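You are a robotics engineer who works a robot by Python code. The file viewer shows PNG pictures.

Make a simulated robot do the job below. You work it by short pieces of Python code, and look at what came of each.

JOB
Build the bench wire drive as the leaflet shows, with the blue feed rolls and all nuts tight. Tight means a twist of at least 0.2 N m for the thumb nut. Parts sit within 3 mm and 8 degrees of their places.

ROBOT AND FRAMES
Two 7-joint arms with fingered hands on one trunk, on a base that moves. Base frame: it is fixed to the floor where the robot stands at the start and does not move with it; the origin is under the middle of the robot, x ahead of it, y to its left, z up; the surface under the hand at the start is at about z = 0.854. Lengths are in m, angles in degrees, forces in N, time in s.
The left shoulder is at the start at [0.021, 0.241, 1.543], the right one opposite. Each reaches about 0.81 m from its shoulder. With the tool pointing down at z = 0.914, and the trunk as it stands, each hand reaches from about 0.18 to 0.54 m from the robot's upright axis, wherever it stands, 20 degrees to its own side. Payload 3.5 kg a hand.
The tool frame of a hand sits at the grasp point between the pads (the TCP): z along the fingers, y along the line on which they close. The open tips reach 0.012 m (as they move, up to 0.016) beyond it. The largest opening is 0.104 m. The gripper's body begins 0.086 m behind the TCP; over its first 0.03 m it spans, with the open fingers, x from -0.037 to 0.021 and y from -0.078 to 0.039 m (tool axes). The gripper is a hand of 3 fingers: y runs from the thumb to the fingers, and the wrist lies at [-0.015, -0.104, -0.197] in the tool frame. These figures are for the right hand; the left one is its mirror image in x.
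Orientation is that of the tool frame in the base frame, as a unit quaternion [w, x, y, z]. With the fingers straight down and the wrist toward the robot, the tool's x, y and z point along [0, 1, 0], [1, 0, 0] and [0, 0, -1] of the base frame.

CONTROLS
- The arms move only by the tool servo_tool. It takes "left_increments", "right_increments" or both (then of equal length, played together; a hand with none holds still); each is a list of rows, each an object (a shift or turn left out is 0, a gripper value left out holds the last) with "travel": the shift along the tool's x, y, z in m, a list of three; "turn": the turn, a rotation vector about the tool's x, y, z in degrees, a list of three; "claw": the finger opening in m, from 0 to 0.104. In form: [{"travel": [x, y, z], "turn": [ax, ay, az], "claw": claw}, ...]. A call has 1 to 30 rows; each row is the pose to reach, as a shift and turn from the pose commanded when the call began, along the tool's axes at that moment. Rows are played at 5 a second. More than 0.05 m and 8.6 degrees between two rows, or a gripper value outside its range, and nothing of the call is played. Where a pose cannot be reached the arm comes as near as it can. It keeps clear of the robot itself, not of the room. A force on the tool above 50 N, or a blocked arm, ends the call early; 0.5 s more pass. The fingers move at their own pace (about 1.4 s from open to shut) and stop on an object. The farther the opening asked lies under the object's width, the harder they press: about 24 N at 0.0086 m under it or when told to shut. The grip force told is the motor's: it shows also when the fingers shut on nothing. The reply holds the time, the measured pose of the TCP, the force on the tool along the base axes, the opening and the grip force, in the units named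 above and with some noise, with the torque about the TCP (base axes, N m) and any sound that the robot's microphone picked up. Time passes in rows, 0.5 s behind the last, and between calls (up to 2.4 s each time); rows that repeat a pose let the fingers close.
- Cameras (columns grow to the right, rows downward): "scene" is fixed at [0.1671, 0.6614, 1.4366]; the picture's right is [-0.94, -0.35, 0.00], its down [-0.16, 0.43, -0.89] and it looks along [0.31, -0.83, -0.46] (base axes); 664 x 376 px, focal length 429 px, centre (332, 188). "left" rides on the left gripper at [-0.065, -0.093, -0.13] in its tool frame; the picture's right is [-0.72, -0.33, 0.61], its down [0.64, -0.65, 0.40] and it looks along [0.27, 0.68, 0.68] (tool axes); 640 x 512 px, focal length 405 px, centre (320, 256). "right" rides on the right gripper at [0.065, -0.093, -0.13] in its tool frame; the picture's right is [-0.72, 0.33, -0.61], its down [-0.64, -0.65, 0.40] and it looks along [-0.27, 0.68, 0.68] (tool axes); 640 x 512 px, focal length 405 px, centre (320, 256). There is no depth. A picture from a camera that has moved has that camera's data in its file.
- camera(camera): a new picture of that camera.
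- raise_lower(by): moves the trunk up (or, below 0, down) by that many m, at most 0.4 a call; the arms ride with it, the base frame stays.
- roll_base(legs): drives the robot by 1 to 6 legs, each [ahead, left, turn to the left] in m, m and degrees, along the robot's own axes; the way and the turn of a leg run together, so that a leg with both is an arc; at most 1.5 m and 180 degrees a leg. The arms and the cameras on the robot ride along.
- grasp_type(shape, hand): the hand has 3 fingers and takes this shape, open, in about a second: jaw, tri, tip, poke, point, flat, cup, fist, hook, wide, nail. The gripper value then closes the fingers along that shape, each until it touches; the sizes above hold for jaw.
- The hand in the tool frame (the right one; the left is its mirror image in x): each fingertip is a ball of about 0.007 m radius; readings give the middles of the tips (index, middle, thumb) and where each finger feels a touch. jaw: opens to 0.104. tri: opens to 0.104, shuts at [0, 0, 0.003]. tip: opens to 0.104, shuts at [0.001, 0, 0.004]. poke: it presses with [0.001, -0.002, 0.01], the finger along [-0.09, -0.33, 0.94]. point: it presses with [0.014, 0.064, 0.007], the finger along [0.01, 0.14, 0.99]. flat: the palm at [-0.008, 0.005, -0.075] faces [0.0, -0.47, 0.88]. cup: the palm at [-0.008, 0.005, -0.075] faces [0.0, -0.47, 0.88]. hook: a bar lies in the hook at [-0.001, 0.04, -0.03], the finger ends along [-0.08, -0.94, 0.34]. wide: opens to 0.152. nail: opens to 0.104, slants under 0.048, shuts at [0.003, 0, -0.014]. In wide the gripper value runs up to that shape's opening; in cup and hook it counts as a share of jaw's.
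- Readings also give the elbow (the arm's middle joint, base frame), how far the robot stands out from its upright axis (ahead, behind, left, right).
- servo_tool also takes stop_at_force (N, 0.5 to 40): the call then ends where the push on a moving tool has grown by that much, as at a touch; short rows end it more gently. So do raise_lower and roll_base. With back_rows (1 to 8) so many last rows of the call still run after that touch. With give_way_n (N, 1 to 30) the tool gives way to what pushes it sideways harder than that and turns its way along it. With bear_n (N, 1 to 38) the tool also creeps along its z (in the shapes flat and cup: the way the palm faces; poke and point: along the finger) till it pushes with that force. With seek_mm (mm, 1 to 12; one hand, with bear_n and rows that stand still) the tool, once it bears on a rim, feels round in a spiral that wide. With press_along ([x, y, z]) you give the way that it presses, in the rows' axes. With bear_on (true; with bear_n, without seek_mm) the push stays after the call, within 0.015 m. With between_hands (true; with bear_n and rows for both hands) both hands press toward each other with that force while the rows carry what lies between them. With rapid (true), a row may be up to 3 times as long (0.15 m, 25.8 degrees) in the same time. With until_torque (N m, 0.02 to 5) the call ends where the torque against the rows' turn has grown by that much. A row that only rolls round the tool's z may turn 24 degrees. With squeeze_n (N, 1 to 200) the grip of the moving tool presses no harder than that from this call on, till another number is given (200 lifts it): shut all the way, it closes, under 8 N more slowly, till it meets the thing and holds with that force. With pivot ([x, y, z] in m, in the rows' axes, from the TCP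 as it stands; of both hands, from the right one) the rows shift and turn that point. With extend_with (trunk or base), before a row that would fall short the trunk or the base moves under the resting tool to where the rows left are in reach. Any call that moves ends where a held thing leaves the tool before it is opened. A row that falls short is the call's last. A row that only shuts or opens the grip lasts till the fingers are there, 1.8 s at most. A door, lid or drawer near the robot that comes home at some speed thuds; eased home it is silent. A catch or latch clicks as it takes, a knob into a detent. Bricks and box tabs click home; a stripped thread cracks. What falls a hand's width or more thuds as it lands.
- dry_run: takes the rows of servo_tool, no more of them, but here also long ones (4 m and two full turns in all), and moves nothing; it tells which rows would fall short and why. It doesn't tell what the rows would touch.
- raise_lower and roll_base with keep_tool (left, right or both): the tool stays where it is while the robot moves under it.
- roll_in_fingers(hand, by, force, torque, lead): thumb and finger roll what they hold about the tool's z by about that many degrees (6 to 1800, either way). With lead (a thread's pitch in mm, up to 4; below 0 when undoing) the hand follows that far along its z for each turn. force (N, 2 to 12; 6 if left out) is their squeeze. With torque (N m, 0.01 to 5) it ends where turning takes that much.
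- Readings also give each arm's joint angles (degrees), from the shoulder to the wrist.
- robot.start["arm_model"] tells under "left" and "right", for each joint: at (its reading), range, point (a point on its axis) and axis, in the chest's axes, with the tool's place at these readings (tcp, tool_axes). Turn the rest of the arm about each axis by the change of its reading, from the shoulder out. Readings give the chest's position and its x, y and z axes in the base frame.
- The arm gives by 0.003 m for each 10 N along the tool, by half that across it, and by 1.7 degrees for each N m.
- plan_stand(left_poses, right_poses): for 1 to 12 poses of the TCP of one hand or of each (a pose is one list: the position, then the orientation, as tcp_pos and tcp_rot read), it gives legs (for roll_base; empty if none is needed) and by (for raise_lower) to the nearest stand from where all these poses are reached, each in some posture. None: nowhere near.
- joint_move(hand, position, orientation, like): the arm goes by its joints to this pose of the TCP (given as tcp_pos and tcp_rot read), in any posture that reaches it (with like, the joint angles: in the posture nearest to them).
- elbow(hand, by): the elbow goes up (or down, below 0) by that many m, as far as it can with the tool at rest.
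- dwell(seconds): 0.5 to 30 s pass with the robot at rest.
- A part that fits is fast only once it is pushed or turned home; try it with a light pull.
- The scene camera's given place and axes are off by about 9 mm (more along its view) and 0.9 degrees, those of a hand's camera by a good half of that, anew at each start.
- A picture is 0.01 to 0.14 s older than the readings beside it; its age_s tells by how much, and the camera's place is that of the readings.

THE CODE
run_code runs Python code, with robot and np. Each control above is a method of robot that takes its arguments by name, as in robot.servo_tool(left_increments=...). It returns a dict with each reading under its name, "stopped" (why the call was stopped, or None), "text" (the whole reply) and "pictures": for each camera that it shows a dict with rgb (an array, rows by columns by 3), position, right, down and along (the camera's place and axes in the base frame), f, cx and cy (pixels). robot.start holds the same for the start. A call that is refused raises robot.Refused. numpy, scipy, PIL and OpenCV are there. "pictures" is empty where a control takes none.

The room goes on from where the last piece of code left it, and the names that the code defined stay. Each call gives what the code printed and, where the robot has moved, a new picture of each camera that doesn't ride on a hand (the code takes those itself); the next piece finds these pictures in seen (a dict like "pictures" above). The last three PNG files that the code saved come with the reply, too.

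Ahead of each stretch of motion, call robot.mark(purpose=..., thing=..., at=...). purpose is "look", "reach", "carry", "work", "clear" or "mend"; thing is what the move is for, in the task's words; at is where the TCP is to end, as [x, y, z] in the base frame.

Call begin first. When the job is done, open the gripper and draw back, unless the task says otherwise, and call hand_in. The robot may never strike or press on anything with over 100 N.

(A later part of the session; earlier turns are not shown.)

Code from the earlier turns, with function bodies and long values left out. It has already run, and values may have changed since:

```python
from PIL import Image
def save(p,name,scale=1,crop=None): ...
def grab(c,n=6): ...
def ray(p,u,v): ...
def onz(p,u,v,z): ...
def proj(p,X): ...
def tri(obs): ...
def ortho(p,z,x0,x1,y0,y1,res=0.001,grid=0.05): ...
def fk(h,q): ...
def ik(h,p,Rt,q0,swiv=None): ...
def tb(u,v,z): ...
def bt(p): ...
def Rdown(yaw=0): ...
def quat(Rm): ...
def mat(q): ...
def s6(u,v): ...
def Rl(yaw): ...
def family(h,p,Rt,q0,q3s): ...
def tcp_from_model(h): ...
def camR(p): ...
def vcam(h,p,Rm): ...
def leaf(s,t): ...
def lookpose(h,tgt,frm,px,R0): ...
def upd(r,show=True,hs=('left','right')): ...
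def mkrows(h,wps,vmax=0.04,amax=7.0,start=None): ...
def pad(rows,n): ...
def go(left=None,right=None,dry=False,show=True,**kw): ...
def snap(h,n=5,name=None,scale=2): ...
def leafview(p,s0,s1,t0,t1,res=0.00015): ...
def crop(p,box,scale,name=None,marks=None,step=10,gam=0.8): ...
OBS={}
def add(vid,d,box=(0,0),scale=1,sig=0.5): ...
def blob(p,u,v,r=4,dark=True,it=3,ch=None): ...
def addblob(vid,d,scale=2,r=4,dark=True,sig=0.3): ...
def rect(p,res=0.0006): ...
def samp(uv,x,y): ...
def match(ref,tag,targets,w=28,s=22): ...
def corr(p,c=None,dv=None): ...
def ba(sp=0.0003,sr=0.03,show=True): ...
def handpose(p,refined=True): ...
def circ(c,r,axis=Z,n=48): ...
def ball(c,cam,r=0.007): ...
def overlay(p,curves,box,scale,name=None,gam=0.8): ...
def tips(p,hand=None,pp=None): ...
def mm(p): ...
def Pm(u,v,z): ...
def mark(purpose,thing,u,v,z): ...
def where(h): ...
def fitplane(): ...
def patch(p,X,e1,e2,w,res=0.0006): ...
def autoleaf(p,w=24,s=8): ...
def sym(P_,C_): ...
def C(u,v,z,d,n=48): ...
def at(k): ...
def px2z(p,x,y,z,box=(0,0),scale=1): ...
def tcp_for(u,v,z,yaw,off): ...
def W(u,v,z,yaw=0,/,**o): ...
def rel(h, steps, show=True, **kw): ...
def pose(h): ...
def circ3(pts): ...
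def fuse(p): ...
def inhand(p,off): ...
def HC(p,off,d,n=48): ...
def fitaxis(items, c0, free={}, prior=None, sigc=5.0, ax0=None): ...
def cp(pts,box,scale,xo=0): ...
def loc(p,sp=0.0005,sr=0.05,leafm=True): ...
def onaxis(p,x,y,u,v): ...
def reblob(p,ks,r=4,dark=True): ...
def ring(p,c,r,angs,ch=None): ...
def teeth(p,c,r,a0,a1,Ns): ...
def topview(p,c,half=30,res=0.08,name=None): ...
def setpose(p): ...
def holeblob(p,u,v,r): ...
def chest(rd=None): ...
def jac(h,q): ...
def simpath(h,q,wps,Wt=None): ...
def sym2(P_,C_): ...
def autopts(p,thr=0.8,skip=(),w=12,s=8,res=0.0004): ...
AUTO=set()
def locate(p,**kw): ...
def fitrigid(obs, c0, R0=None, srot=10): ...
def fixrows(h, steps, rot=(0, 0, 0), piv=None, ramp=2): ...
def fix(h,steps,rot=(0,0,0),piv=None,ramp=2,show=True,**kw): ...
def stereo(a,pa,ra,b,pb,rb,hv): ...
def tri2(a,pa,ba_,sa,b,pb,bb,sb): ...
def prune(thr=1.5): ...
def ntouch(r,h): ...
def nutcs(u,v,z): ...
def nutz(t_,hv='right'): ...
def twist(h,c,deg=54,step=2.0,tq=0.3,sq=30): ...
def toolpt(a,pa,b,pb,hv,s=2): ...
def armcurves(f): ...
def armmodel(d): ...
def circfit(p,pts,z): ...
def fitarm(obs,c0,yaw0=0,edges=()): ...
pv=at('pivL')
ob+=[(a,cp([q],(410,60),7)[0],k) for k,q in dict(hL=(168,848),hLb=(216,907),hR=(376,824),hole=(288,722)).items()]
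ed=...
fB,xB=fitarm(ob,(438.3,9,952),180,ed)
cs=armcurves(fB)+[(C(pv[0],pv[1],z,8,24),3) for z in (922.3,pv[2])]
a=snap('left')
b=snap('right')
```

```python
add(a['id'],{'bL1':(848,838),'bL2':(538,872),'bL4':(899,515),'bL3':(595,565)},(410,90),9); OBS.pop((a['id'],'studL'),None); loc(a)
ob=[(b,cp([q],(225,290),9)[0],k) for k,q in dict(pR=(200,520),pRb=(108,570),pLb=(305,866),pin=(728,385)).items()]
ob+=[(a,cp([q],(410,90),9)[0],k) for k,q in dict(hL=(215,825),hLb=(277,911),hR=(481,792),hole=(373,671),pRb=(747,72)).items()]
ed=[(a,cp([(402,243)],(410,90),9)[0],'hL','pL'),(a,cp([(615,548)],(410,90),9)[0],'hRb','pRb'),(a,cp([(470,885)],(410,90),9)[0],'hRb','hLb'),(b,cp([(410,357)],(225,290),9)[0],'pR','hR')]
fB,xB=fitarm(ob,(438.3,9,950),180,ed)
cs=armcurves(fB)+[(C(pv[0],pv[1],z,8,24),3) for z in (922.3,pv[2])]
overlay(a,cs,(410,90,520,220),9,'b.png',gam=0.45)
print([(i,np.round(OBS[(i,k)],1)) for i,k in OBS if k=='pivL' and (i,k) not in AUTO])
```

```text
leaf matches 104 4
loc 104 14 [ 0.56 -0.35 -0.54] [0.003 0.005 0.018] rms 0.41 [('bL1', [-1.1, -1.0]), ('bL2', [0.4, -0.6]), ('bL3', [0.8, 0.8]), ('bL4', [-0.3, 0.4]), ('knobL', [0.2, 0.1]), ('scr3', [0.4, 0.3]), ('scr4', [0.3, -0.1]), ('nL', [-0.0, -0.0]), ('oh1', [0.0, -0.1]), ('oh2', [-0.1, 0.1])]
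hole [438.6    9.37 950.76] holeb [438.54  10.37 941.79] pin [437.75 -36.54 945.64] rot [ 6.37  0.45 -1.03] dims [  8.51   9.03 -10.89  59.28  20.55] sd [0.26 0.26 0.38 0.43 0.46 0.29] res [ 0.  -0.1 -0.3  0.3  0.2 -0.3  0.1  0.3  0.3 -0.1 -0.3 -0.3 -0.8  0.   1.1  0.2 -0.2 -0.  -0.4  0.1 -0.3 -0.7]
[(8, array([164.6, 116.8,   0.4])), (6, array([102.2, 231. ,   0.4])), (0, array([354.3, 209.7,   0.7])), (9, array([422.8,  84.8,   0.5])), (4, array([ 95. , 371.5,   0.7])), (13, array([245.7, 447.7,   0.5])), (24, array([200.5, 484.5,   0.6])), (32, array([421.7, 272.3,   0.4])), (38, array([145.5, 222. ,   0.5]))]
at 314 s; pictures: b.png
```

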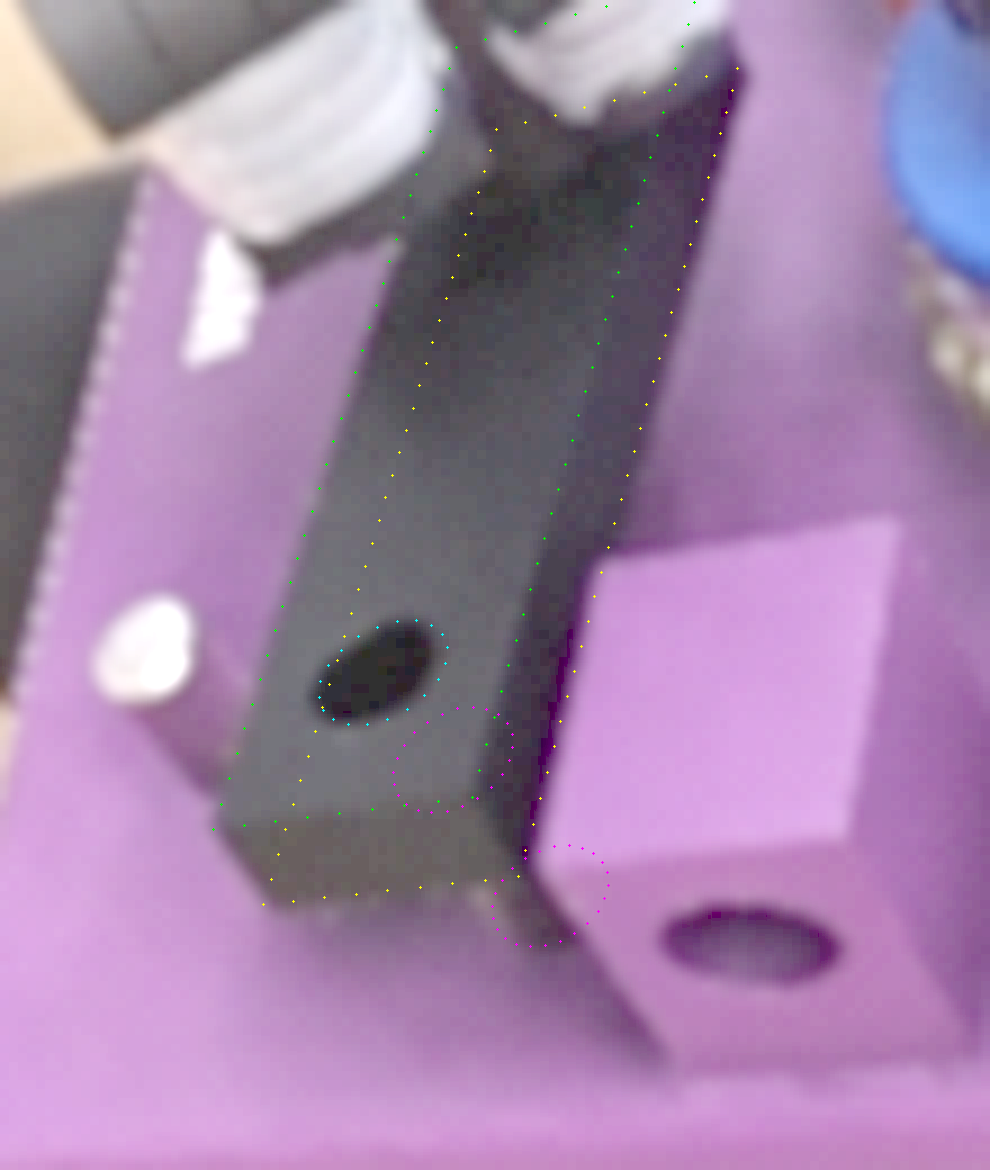

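```python
print(px2z(a,373,671,948.9,(410,90),9))
mark('mend','pressure arm',437.5,-38,963)
r=fix('right',[(0,0,0),(-0.9,0,0),(-1.8,0.2,0),(-1.8,0.2,-0.5)],rot=(-5,0,0),piv=(440,9.3,939.9),ramp=2,stop_at_force=4)
a=snap('left'); locate(a,skip=('bL1','bL2','studL')); b=snap('right'); locate(b); print(mm(handpose(b)[0]))
crop(a,(410,90,520,220),9,'b.png',gam=0.45)
crop(b,(225,290,335,400),9,'a.png',gam=0.45)
```

```text
[440.3   7.7 948.9]
t 315.1 stopped: None
  right [ 0.4374 -0.0357  0.9648] yaw 109.3 z [-0.028  0.066 -0.997] F [-1.2 -0.2  0. ] M [0.01, 0.02, -0.04] open 0.0002 grip 5.8 q [46.0, 13.6, -45.2, 72.3, 77.0, -85.2, -72.1] elb [ 0.255 -0.294  1.14 ]
  extra {'right_touch': [[0.0038, 0.0028, 0.0041], [-0.0042, 0.0035, 0.0053], [0.0003, -0.0034, 0.0033]], "right joints allow a turn about the tool's z of": [130.0, -100.0]}
view 106 left
leaf matches 106 4
loc 106 12 [ 0.33 -0.22 -0.67] [0.013 0.03  0.029] rms 0.23 [('bL3', [0.5, 0.7]), ('bL4', [-0.3, -0.3]), ('knobL', [0.1, 0.2]), ('scr3', [0.3, 0.1]), ('scr4', [0.3, -0.1]), ('nL', [-0.1, -0.0]), ('oh1', [0.0, -0.1]), ('oh2', [-0.1, 0.2])]
view 107 right
leaf matches 107 0
loc 107 6 [-0.78  0.23 -0.55] [-0.016 -0.015  0.032] rms 0.21 [('gholeR', [-0.1, 0.2]), ('studL', [0.1, 0.2]), ('nL', [0.0, -0.2]), ('nR', [-0.1, 0.5]), ('oh1', [-0.1, -0.2]), ('oh2', [0.1, -0.2])]
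[437.4 -36.  964.4]
at 315 s; pictures: scene, b.png, a.png
```

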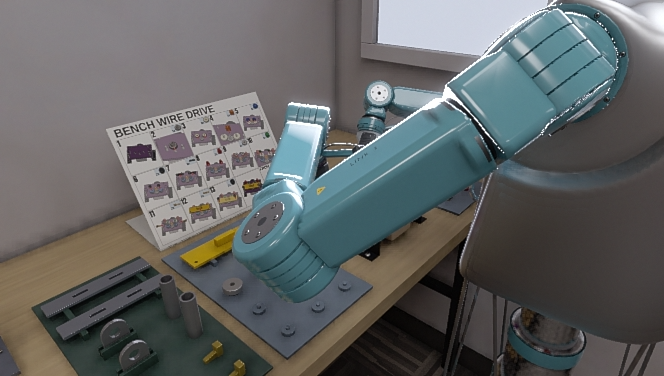

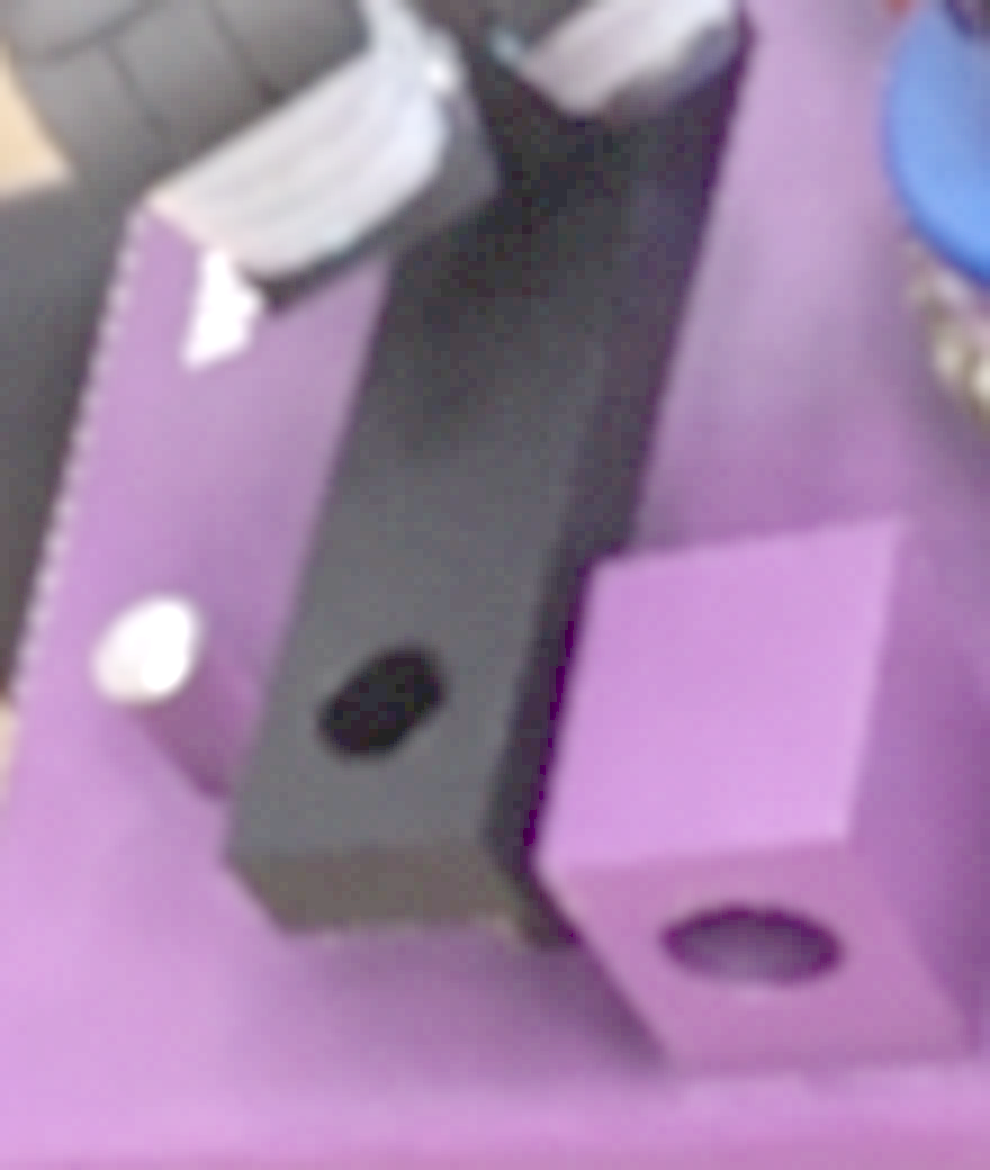

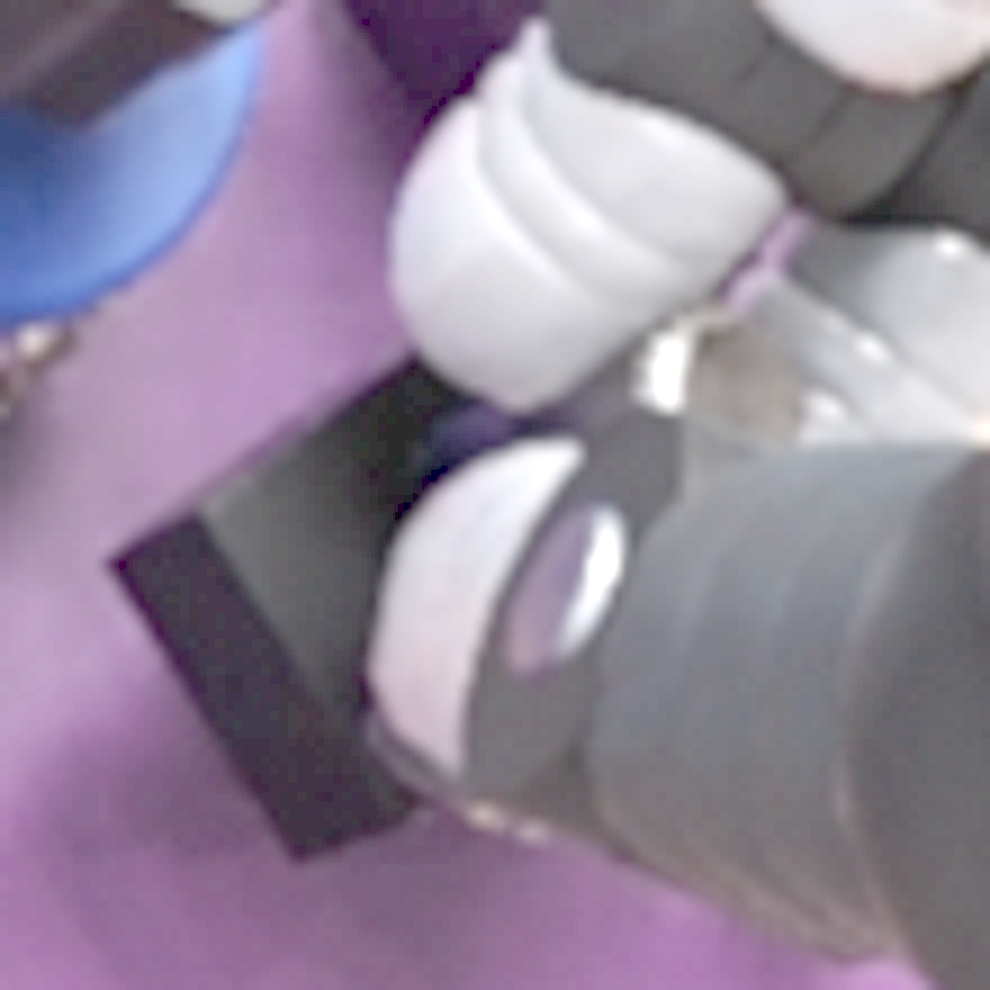

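```python
ob=[(b,cp([q],(225,290),9)[0],k) for k,q in dict(pR=(195,515),pRb=(108,564),pLb=(298,863),pin=(728,385)).items()]
ob+=[(a,cp([q],(410,90),9)[0],k) for k,q in dict(hL=(223,860),hLb=(285,934),hR=(490,838),hole=(380,701),pRb=(752,35)).items()]
ed=[(a,cp([(391,262)],(410,90),9)[0],'hL','pL'),(a,cp([(632,540)],(410,90),9)[0],'hRb','pRb'),(a,cp([(470,917)],(410,90),9)[0],'hRb','hLb'),(b,cp([(410,357)],(225,290),9)[0],'pR','hR')]
fB,xB=fitarm(ob,(438.3,9,950),180,ed)
for z in (948,948.9,950,951): print(px2z(a,380,701,z,(410,90),9))
print(px2z(a,147,650,at('knobL')[2],(410,90),9),at('knobL'))
cs=armcurves(fB)+[(C(pv[0],pv[1],z,8,24),3) for z in (922.3,pv[2])]+[(C(pv[0],pv[1],948.9,8,24),4)]
overlay(a,cs,(410,130,520,220),10,'b.png',gam=0.45)
```

```text
hole [437.95  11.55 950.46] holeb [437.9   11.8  941.48] pin [435.93 -34.59 949.18] rot [ 1.61  0.39 -2.5 ] dims [  8.56   8.99 -10.9   59.3   20.78] sd [0.28 0.28 0.43 0.49 0.42 0.33] res [ 0.3 -0.2 -0.4  0.3  0.4 -0.  -0.   0.2  0.3 -0.  -0.1 -0.  -0.9 -0.2  1.   0.2  0.1 -0.   0.  -0.4 -0.2 -0.5]
[440.    9.5 948. ]
[439.5  10.2 948.9]
[438.9  11.  950. ]
[438.3  11.7 951. ]
[465.7  -7.2 935.9] [465.4468  -7.4539 935.8784]
at 315 s; pictures: b.png
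```

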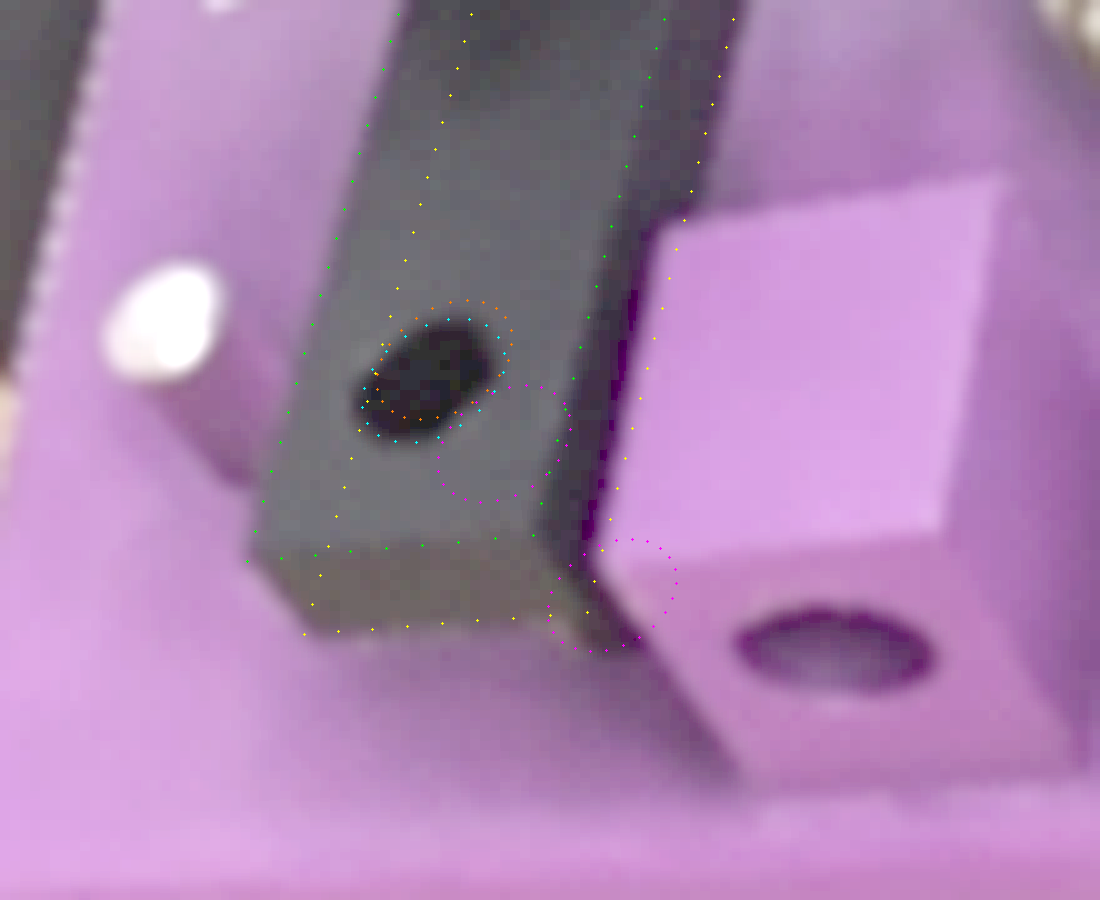

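```python
r=rel('right',[(-0.4,-0.8,-0.3),(-0.8,-1.6,-0.8),(-0.8,-1.6,-2)],stop_at_force=3)
a=snap('left'); locate(a,skip=('bL1','bL2','studL')); b=snap('right'); locate(b); print(mm(handpose(b)[0]))
overlay(a,[(C(pv[0],pv[1],948.9,8,24),4)],(410,90,520,220),9,'b.png',gam=0.45)
crop(b,(225,290,335,400),9,'a.png',gam=0.45)
```

```text
t 316.1 stopped: None
  right [ 0.4369 -0.0385  0.9634] yaw 109.3 z [-0.026  0.067 -0.997] F [-0.3  0.6  0.2] M [0.03, -0.05, -0.05] open 0.0002 grip 5.3 q [45.7, 13.9, -45.1, 72.5, 77.1, -85.1, -72.4] elb [ 0.255 -0.293  1.139]
  extra {'right_touch': [[0.003, 0.0026, 0.0036], [-0.0038, 0.0024, 0.0069], [0.0, -0.0044, 0.0029]], "right joints allow a turn about the tool's z of": [130.0, -100.0]}
view 108 left
leaf matches 108 4
loc 108 12 [ 0.35 -0.29 -0.68] [0.013 0.031 0.024] rms 0.25 [('bL3', [0.4, 0.8]), ('bL4', [-0.4, -0.4]), ('knobL', [0.1, 0.3]), ('scr3', [0.4, 0.1]), ('scr4', [0.2, -0.1]), ('nL', [0.0, 0.0]), ('oh1', [-0.0, -0.1]), ('oh2', [-0.1, 0.2])]
view 109 right
leaf matches 109 0
loc 109 6 [-0.18  0.61 -0.08] [-0.018 -0.032  0.028] rms 0.14 [('gholeR', [-0.3, 0.1]), ('studL', [0.1, 0.2]), ('nL', [0.0, -0.2]), ('nR', [-0.1, 0.1]), ('oh1', [0.1, -0.0]), ('oh2', [0.0, -0.1])]
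[436.7 -38.1 962.6]
at 316 s; pictures: scene, b.png, a.png
```

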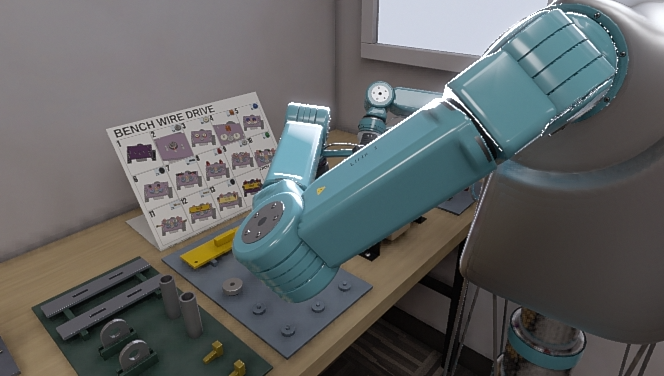

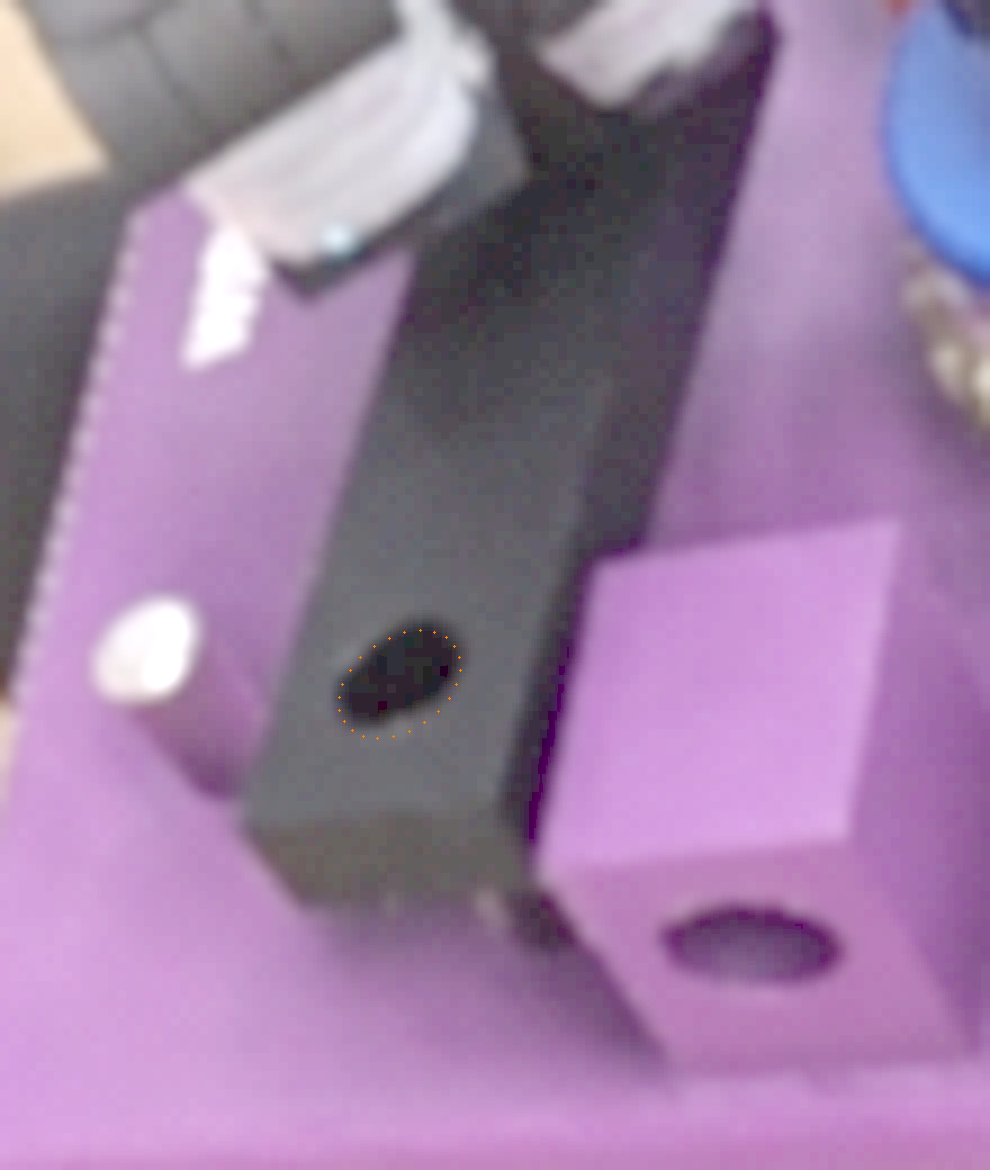

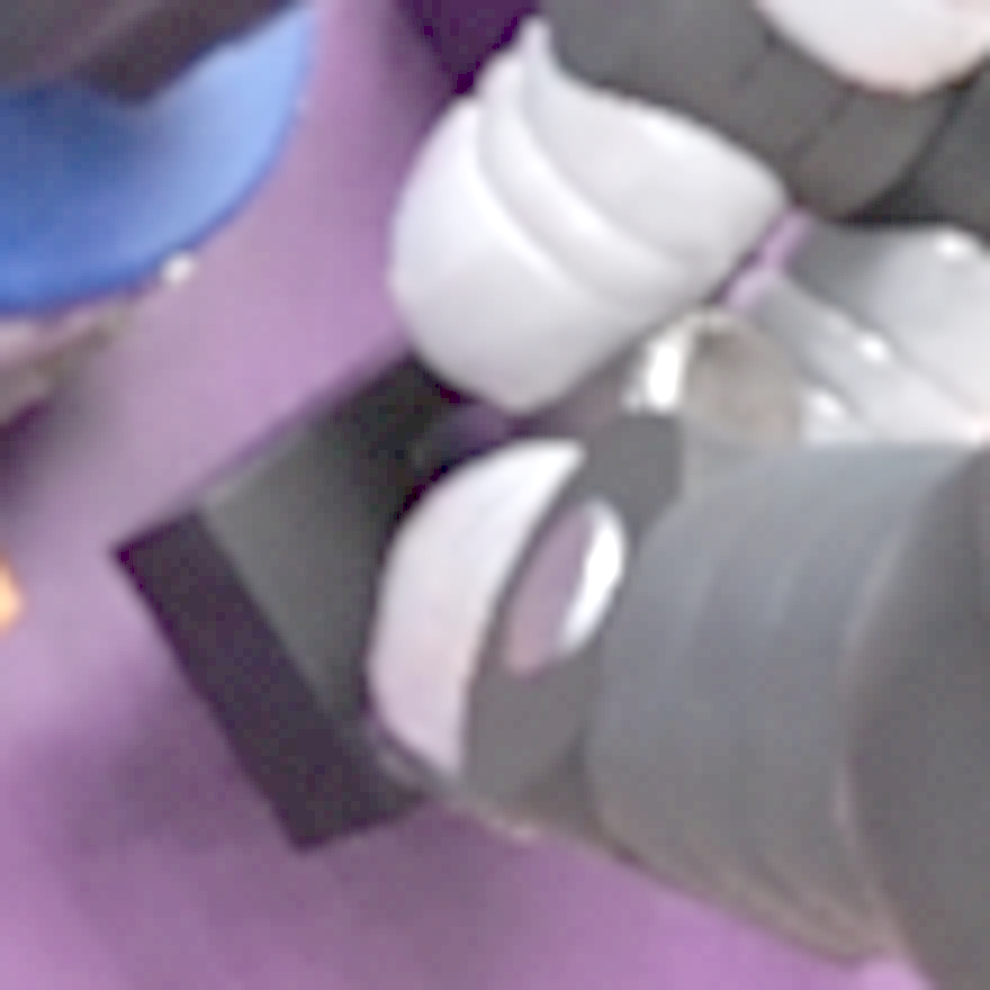

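```python
a=snap('left',n=16); locate(a,skip=('bL1','bL2','studL')); b=snap('right',n=16); locate(b); print(mm(handpose(b)[0]))
crop(a,(425,145,495,205),16,'b.png',gam=0.4)
crop(b,(230,315,300,395),13,'a.png',gam=0.4)
overlay(b,armcurves(fB)+[(C(pv[0],pv[1],z,8,24),3) for z in (922.3,pv[2])],(230,240,380,400),7,'c.png',gam=0.4)
```

```text
view 110 left
leaf matches 110 4
loc 110 12 [ 0.35 -0.29 -0.68] [0.013 0.031 0.024] rms 0.25 [('bL3', [0.3, 0.8]), ('bL4', [-0.4, -0.4]), ('knobL', [0.1, 0.3]), ('scr3', [0.4, 0.1]), ('scr4', [0.2, -0.1]), ('nL', [0.0, -0.0]), ('oh1', [-0.0, -0.1]), ('oh2', [-0.1, 0.2])]
view 111 right
leaf matches 111 0
loc 111 6 [-0.18  0.61 -0.09] [-0.019 -0.031  0.028] rms 0.15 [('gholeR', [-0.3, 0.1]), ('studL', [0.1, 0.2]), ('nL', [0.0, -0.2]), ('nR', [-0.1, 0.1]), ('oh1', [0.1, -0.0]), ('oh2', [0.0, -0.1])]
[436.7 -38.1 962.6]
at 316 s; pictures: b.png, a.png, c.png
```

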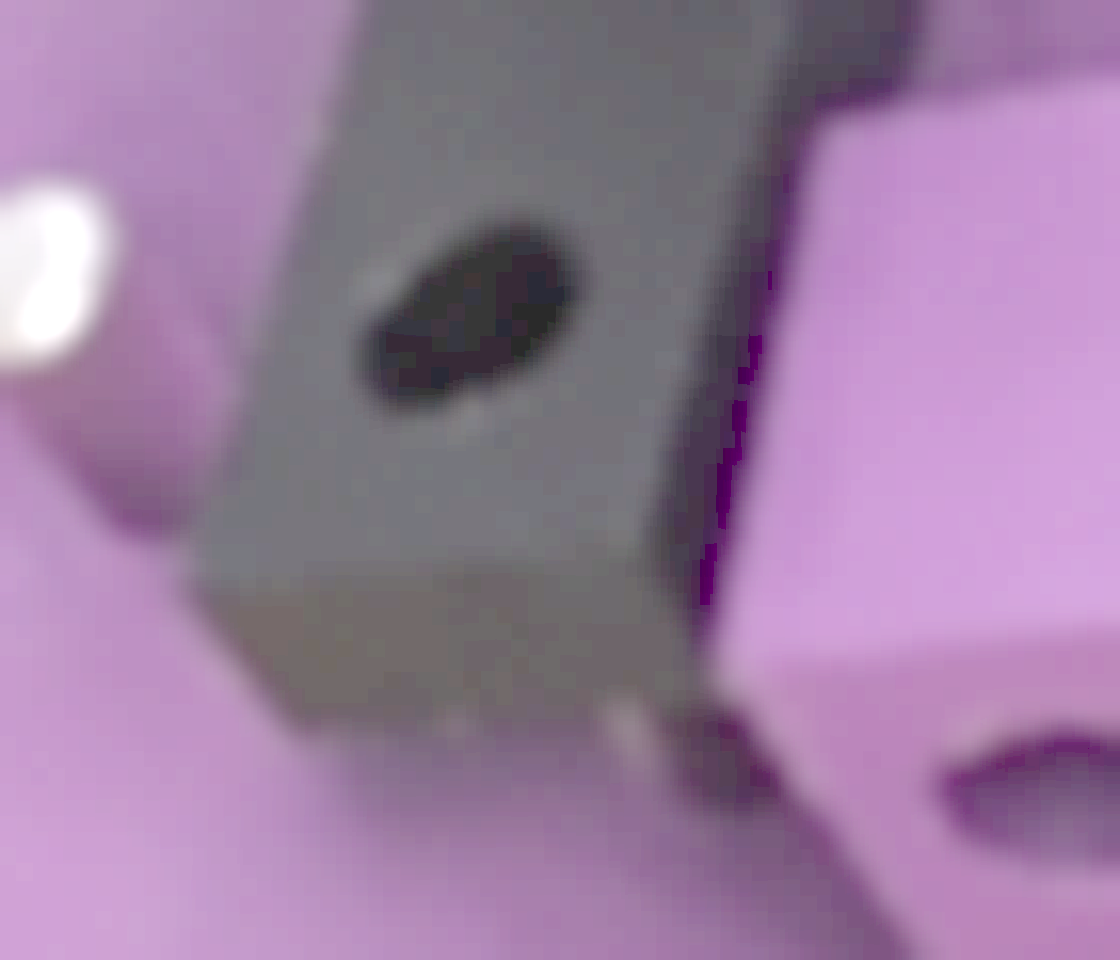

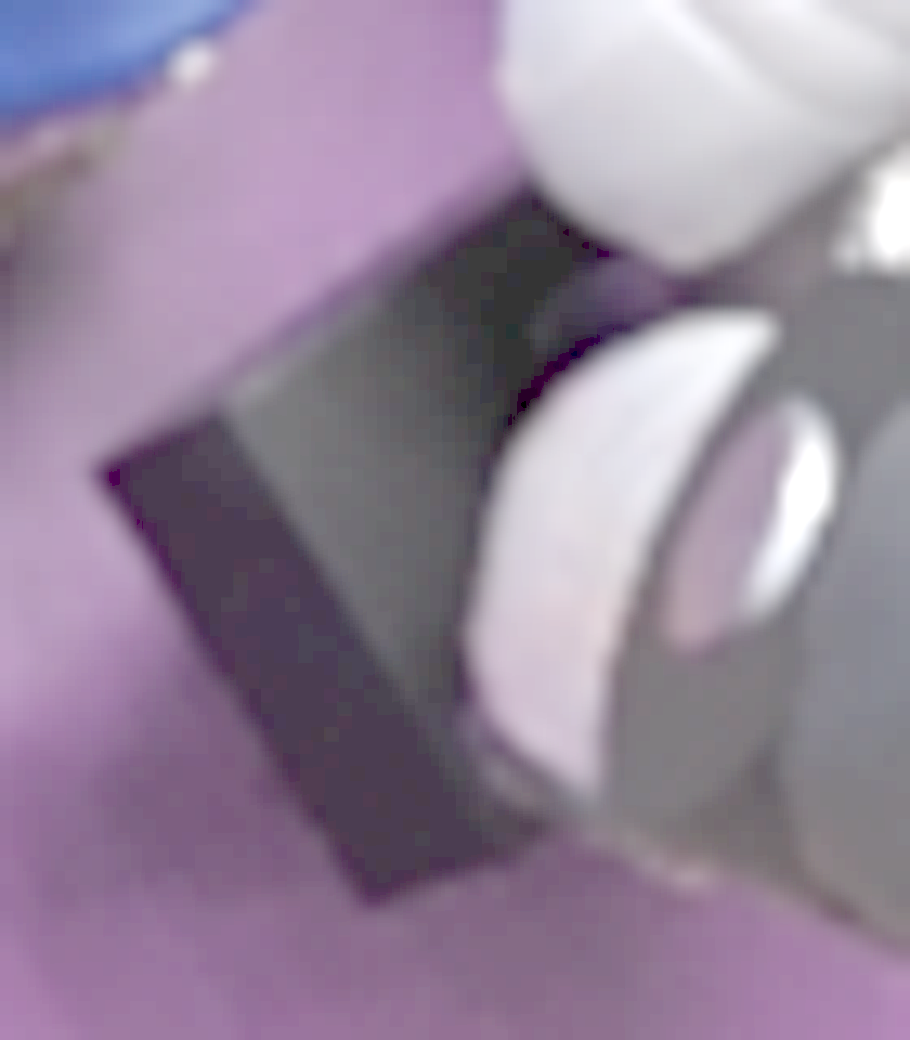

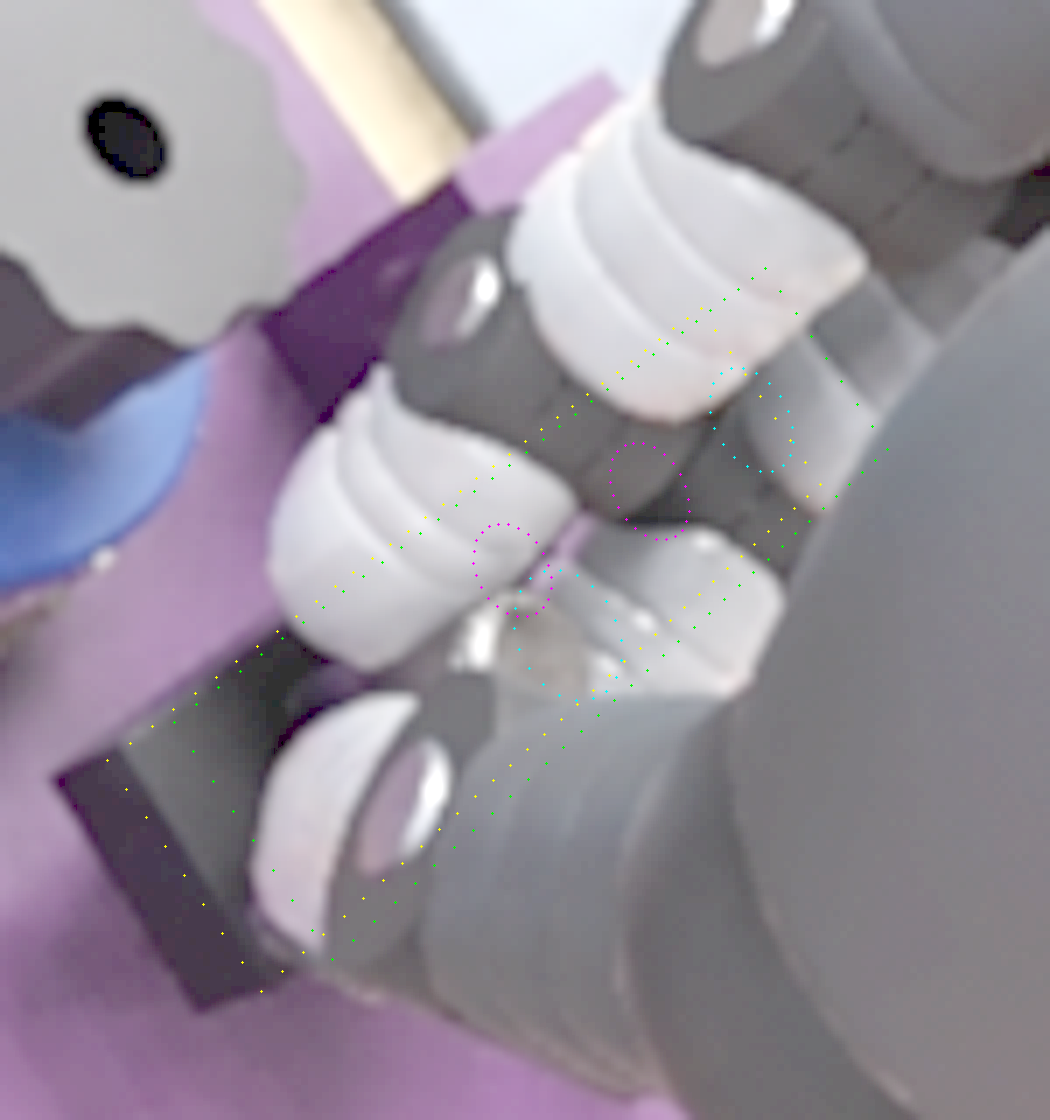

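```python
st=[]
for i in range(1,17):
    ang=np.radians(-90-45*(i-1)); rad=0.4+0.9*i/16
    st.append((-0.25+rad*np.cos(ang),-0.35+rad*np.sin(ang),0))
st+=[(-0.25,-0.35,0)]
r=rel('right',st)
a=snap('left'); locate(a,skip=('bL1','bL2','studL')); b=snap('right'); locate(b); print(mm(handpose(b)[0]))
overlay(a,[(C(pv[0],pv[1],948.9,8,24),4)],(410,90,520,220),9,'b.png',gam=0.45)
crop(b,(225,290,335,400),9,'a.png',gam=0.45)
```

```text
t 319.7 stopped: None
  right [ 0.4366 -0.0385  0.9633] yaw 109.3 z [-0.028  0.066 -0.997] F [-0.5 -0.2  0.3] M [0.05, 0.01, 0.0] open 0.0002 grip 6.1 q [45.7, 13.9, -45.1, 72.5, 77.1, -85.1, -72.4] elb [ 0.253 -0.295  1.136]
  extra {'right_touch': [[0.0042, 0.0032, 0.0047], [-0.0041, 0.0037, 0.0074], [0.0003, -0.0038, 0.0033]], "right joints allow a turn about the tool's z of": [130.0, -100.0]}
view 112 left
leaf matches 112 4
loc 112 12 [ 0.33 -0.23 -0.63] [0.014 0.032 0.026] rms 0.23 [('bL3', [0.4, 0.7]), ('bL4', [-0.3, -0.3]), ('knobL', [0.1, 0.3]), ('scr3', [0.3, 0.1]), ('scr4', [0.2, -0.1]), ('nL', [0.0, -0.0]), ('oh1', [0.0, -0.1]), ('oh2', [-0.1, 0.2])]
view 113 right
leaf matches 113 0
loc 113 6 [-0.24  0.58 -0.06] [-0.04  -0.016  0.018] rms 0.14 [('gholeR', [-0.1, 0.2]), ('studL', [-0.0, 0.2]), ('nL', [0.0, -0.2]), ('nR', [-0.1, 0.1]), ('oh1', [0.2, 0.0]), ('oh2', [0.0, -0.2])]
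[436.5 -38.1 962.4]
at 320 s; pictures: scene, b.png, a.png
```

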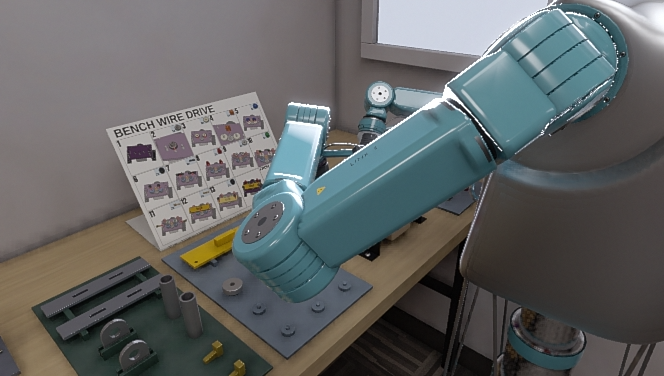

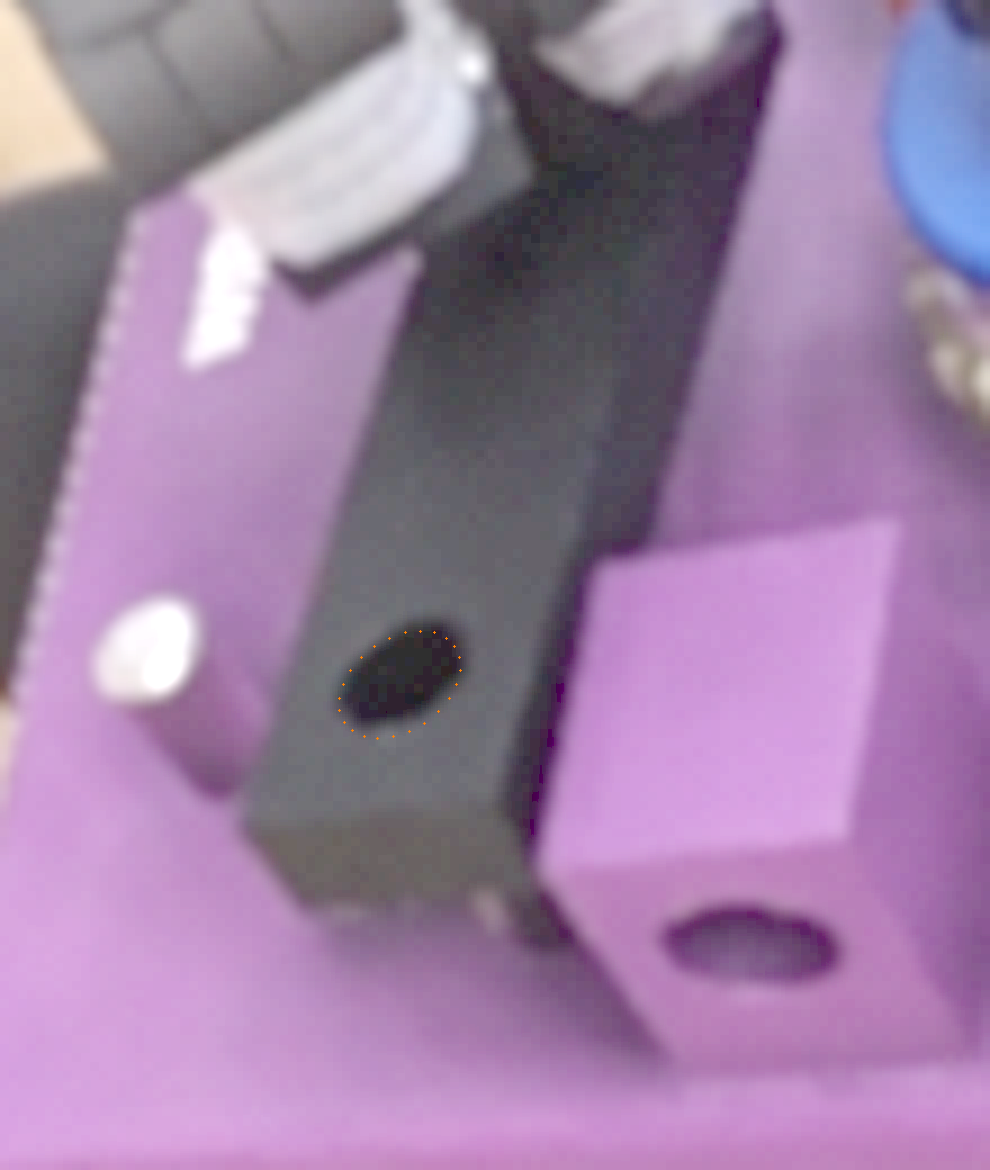

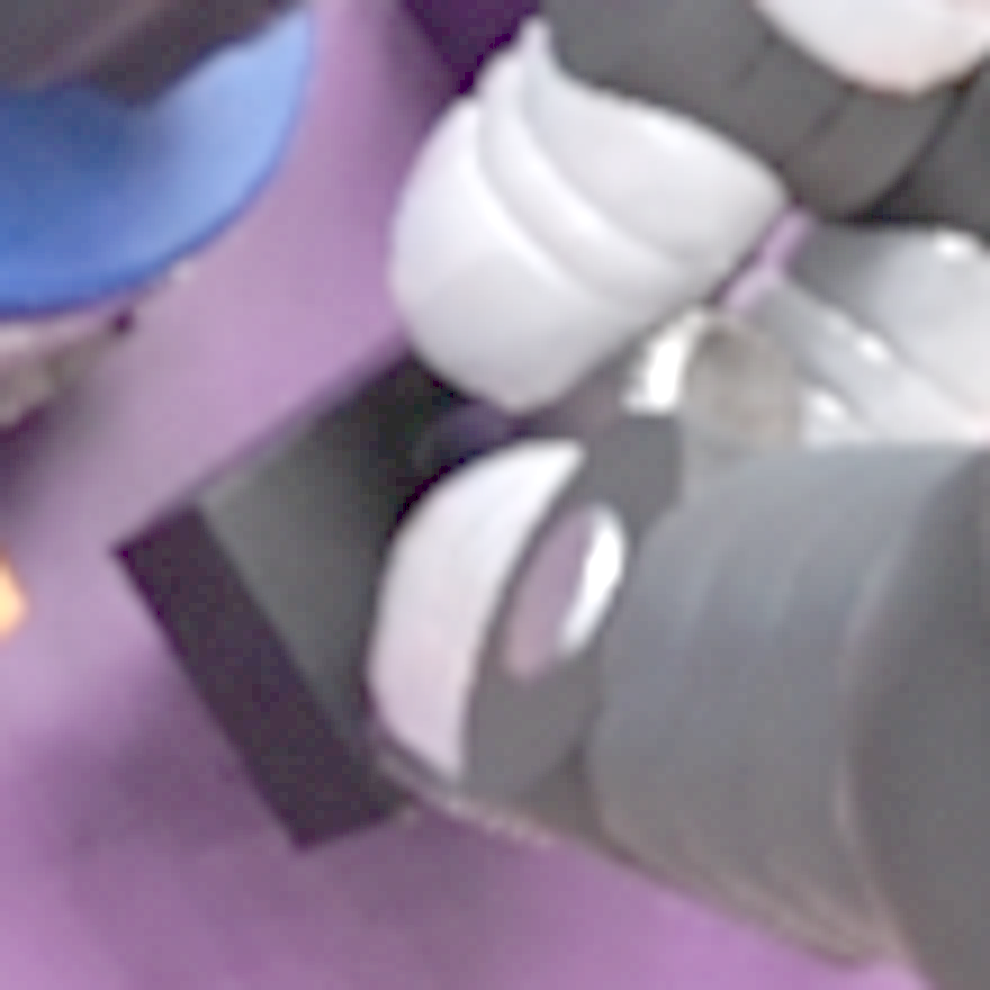

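```python
r=fix('right',[(0.1,0,0.1),(0.2,0,0.2),(0.2,0,0.2)],rot=(-4.2,0,0),piv=(438.2,9.2,940.3),ramp=2)
a=snap('left',n=10); locate(a,skip=('bL1','bL2','studL')); b=snap('right'); locate(b); print(mm(handpose(b)[0]))
overlay(a,[(C(pv[0],pv[1],949.3,8.4,24),4)],(410,90,520,220),9,'b.png',gam=0.45)
crop(b,(225,290,335,400),9,'a.png',gam=0.45)
overlay(a,[(C(pv[0],pv[1],949.3,8.4,24),4)],(425,145,495,205),16,'c.png',gam=0.4)
```

```text
t 320.6 stopped: None
  right [ 0.4357 -0.0368  0.9652] yaw 109.2 z [-0.024 -0.009 -1.   ] F [0.3 0.2 0.8] M [0.0, -0.02, -0.01] open 0.0002 grip 6.2 q [47.4, 12.9, -47.2, 73.0, 74.4, -86.4, -68.6] elb [ 0.261 -0.287  1.142]
  extra {'right_touch': [[0.0032, 0.0028, 0.0041], [-0.0045, 0.0031, 0.0058], [-0.0002, -0.0043, 0.0034]], "right joints allow a turn about the tool's z of": [140.0, -70.0]}
view 114 left
leaf matches 114 4
loc 114 11 [ 0.36 -0.25 -0.62] [0.014 0.029 0.029] rms 0.16 [('bL4', [-0.2, -0.2]), ('knobL', [0.2, 0.3]), ('scr3', [0.3, 0.1]), ('scr4', [0.2, -0.1]), ('nL', [-0.0, -0.0]), ('oh1', [-0.0, -0.1]), ('oh2', [-0.1, 0.2])]
view 115 right
leaf matches 115 0
loc 115 7 [0.23 0.29 0.07] [-0.016  0.003  0.016] rms 1.00 [('bL1', [2.8, -0.6]), ('gholeR', [-0.1, 0.1]), ('studL', [0.1, 0.1]), ('nL', [-0.1, -0.0]), ('nR', [-0.8, 2.3]), ('oh1', [0.2, -0.0]), ('oh2', [-0.0, -0.3])]
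[436.4 -36.4 965.6]
at 321 s; pictures: scene, b.png, a.png, c.png
```

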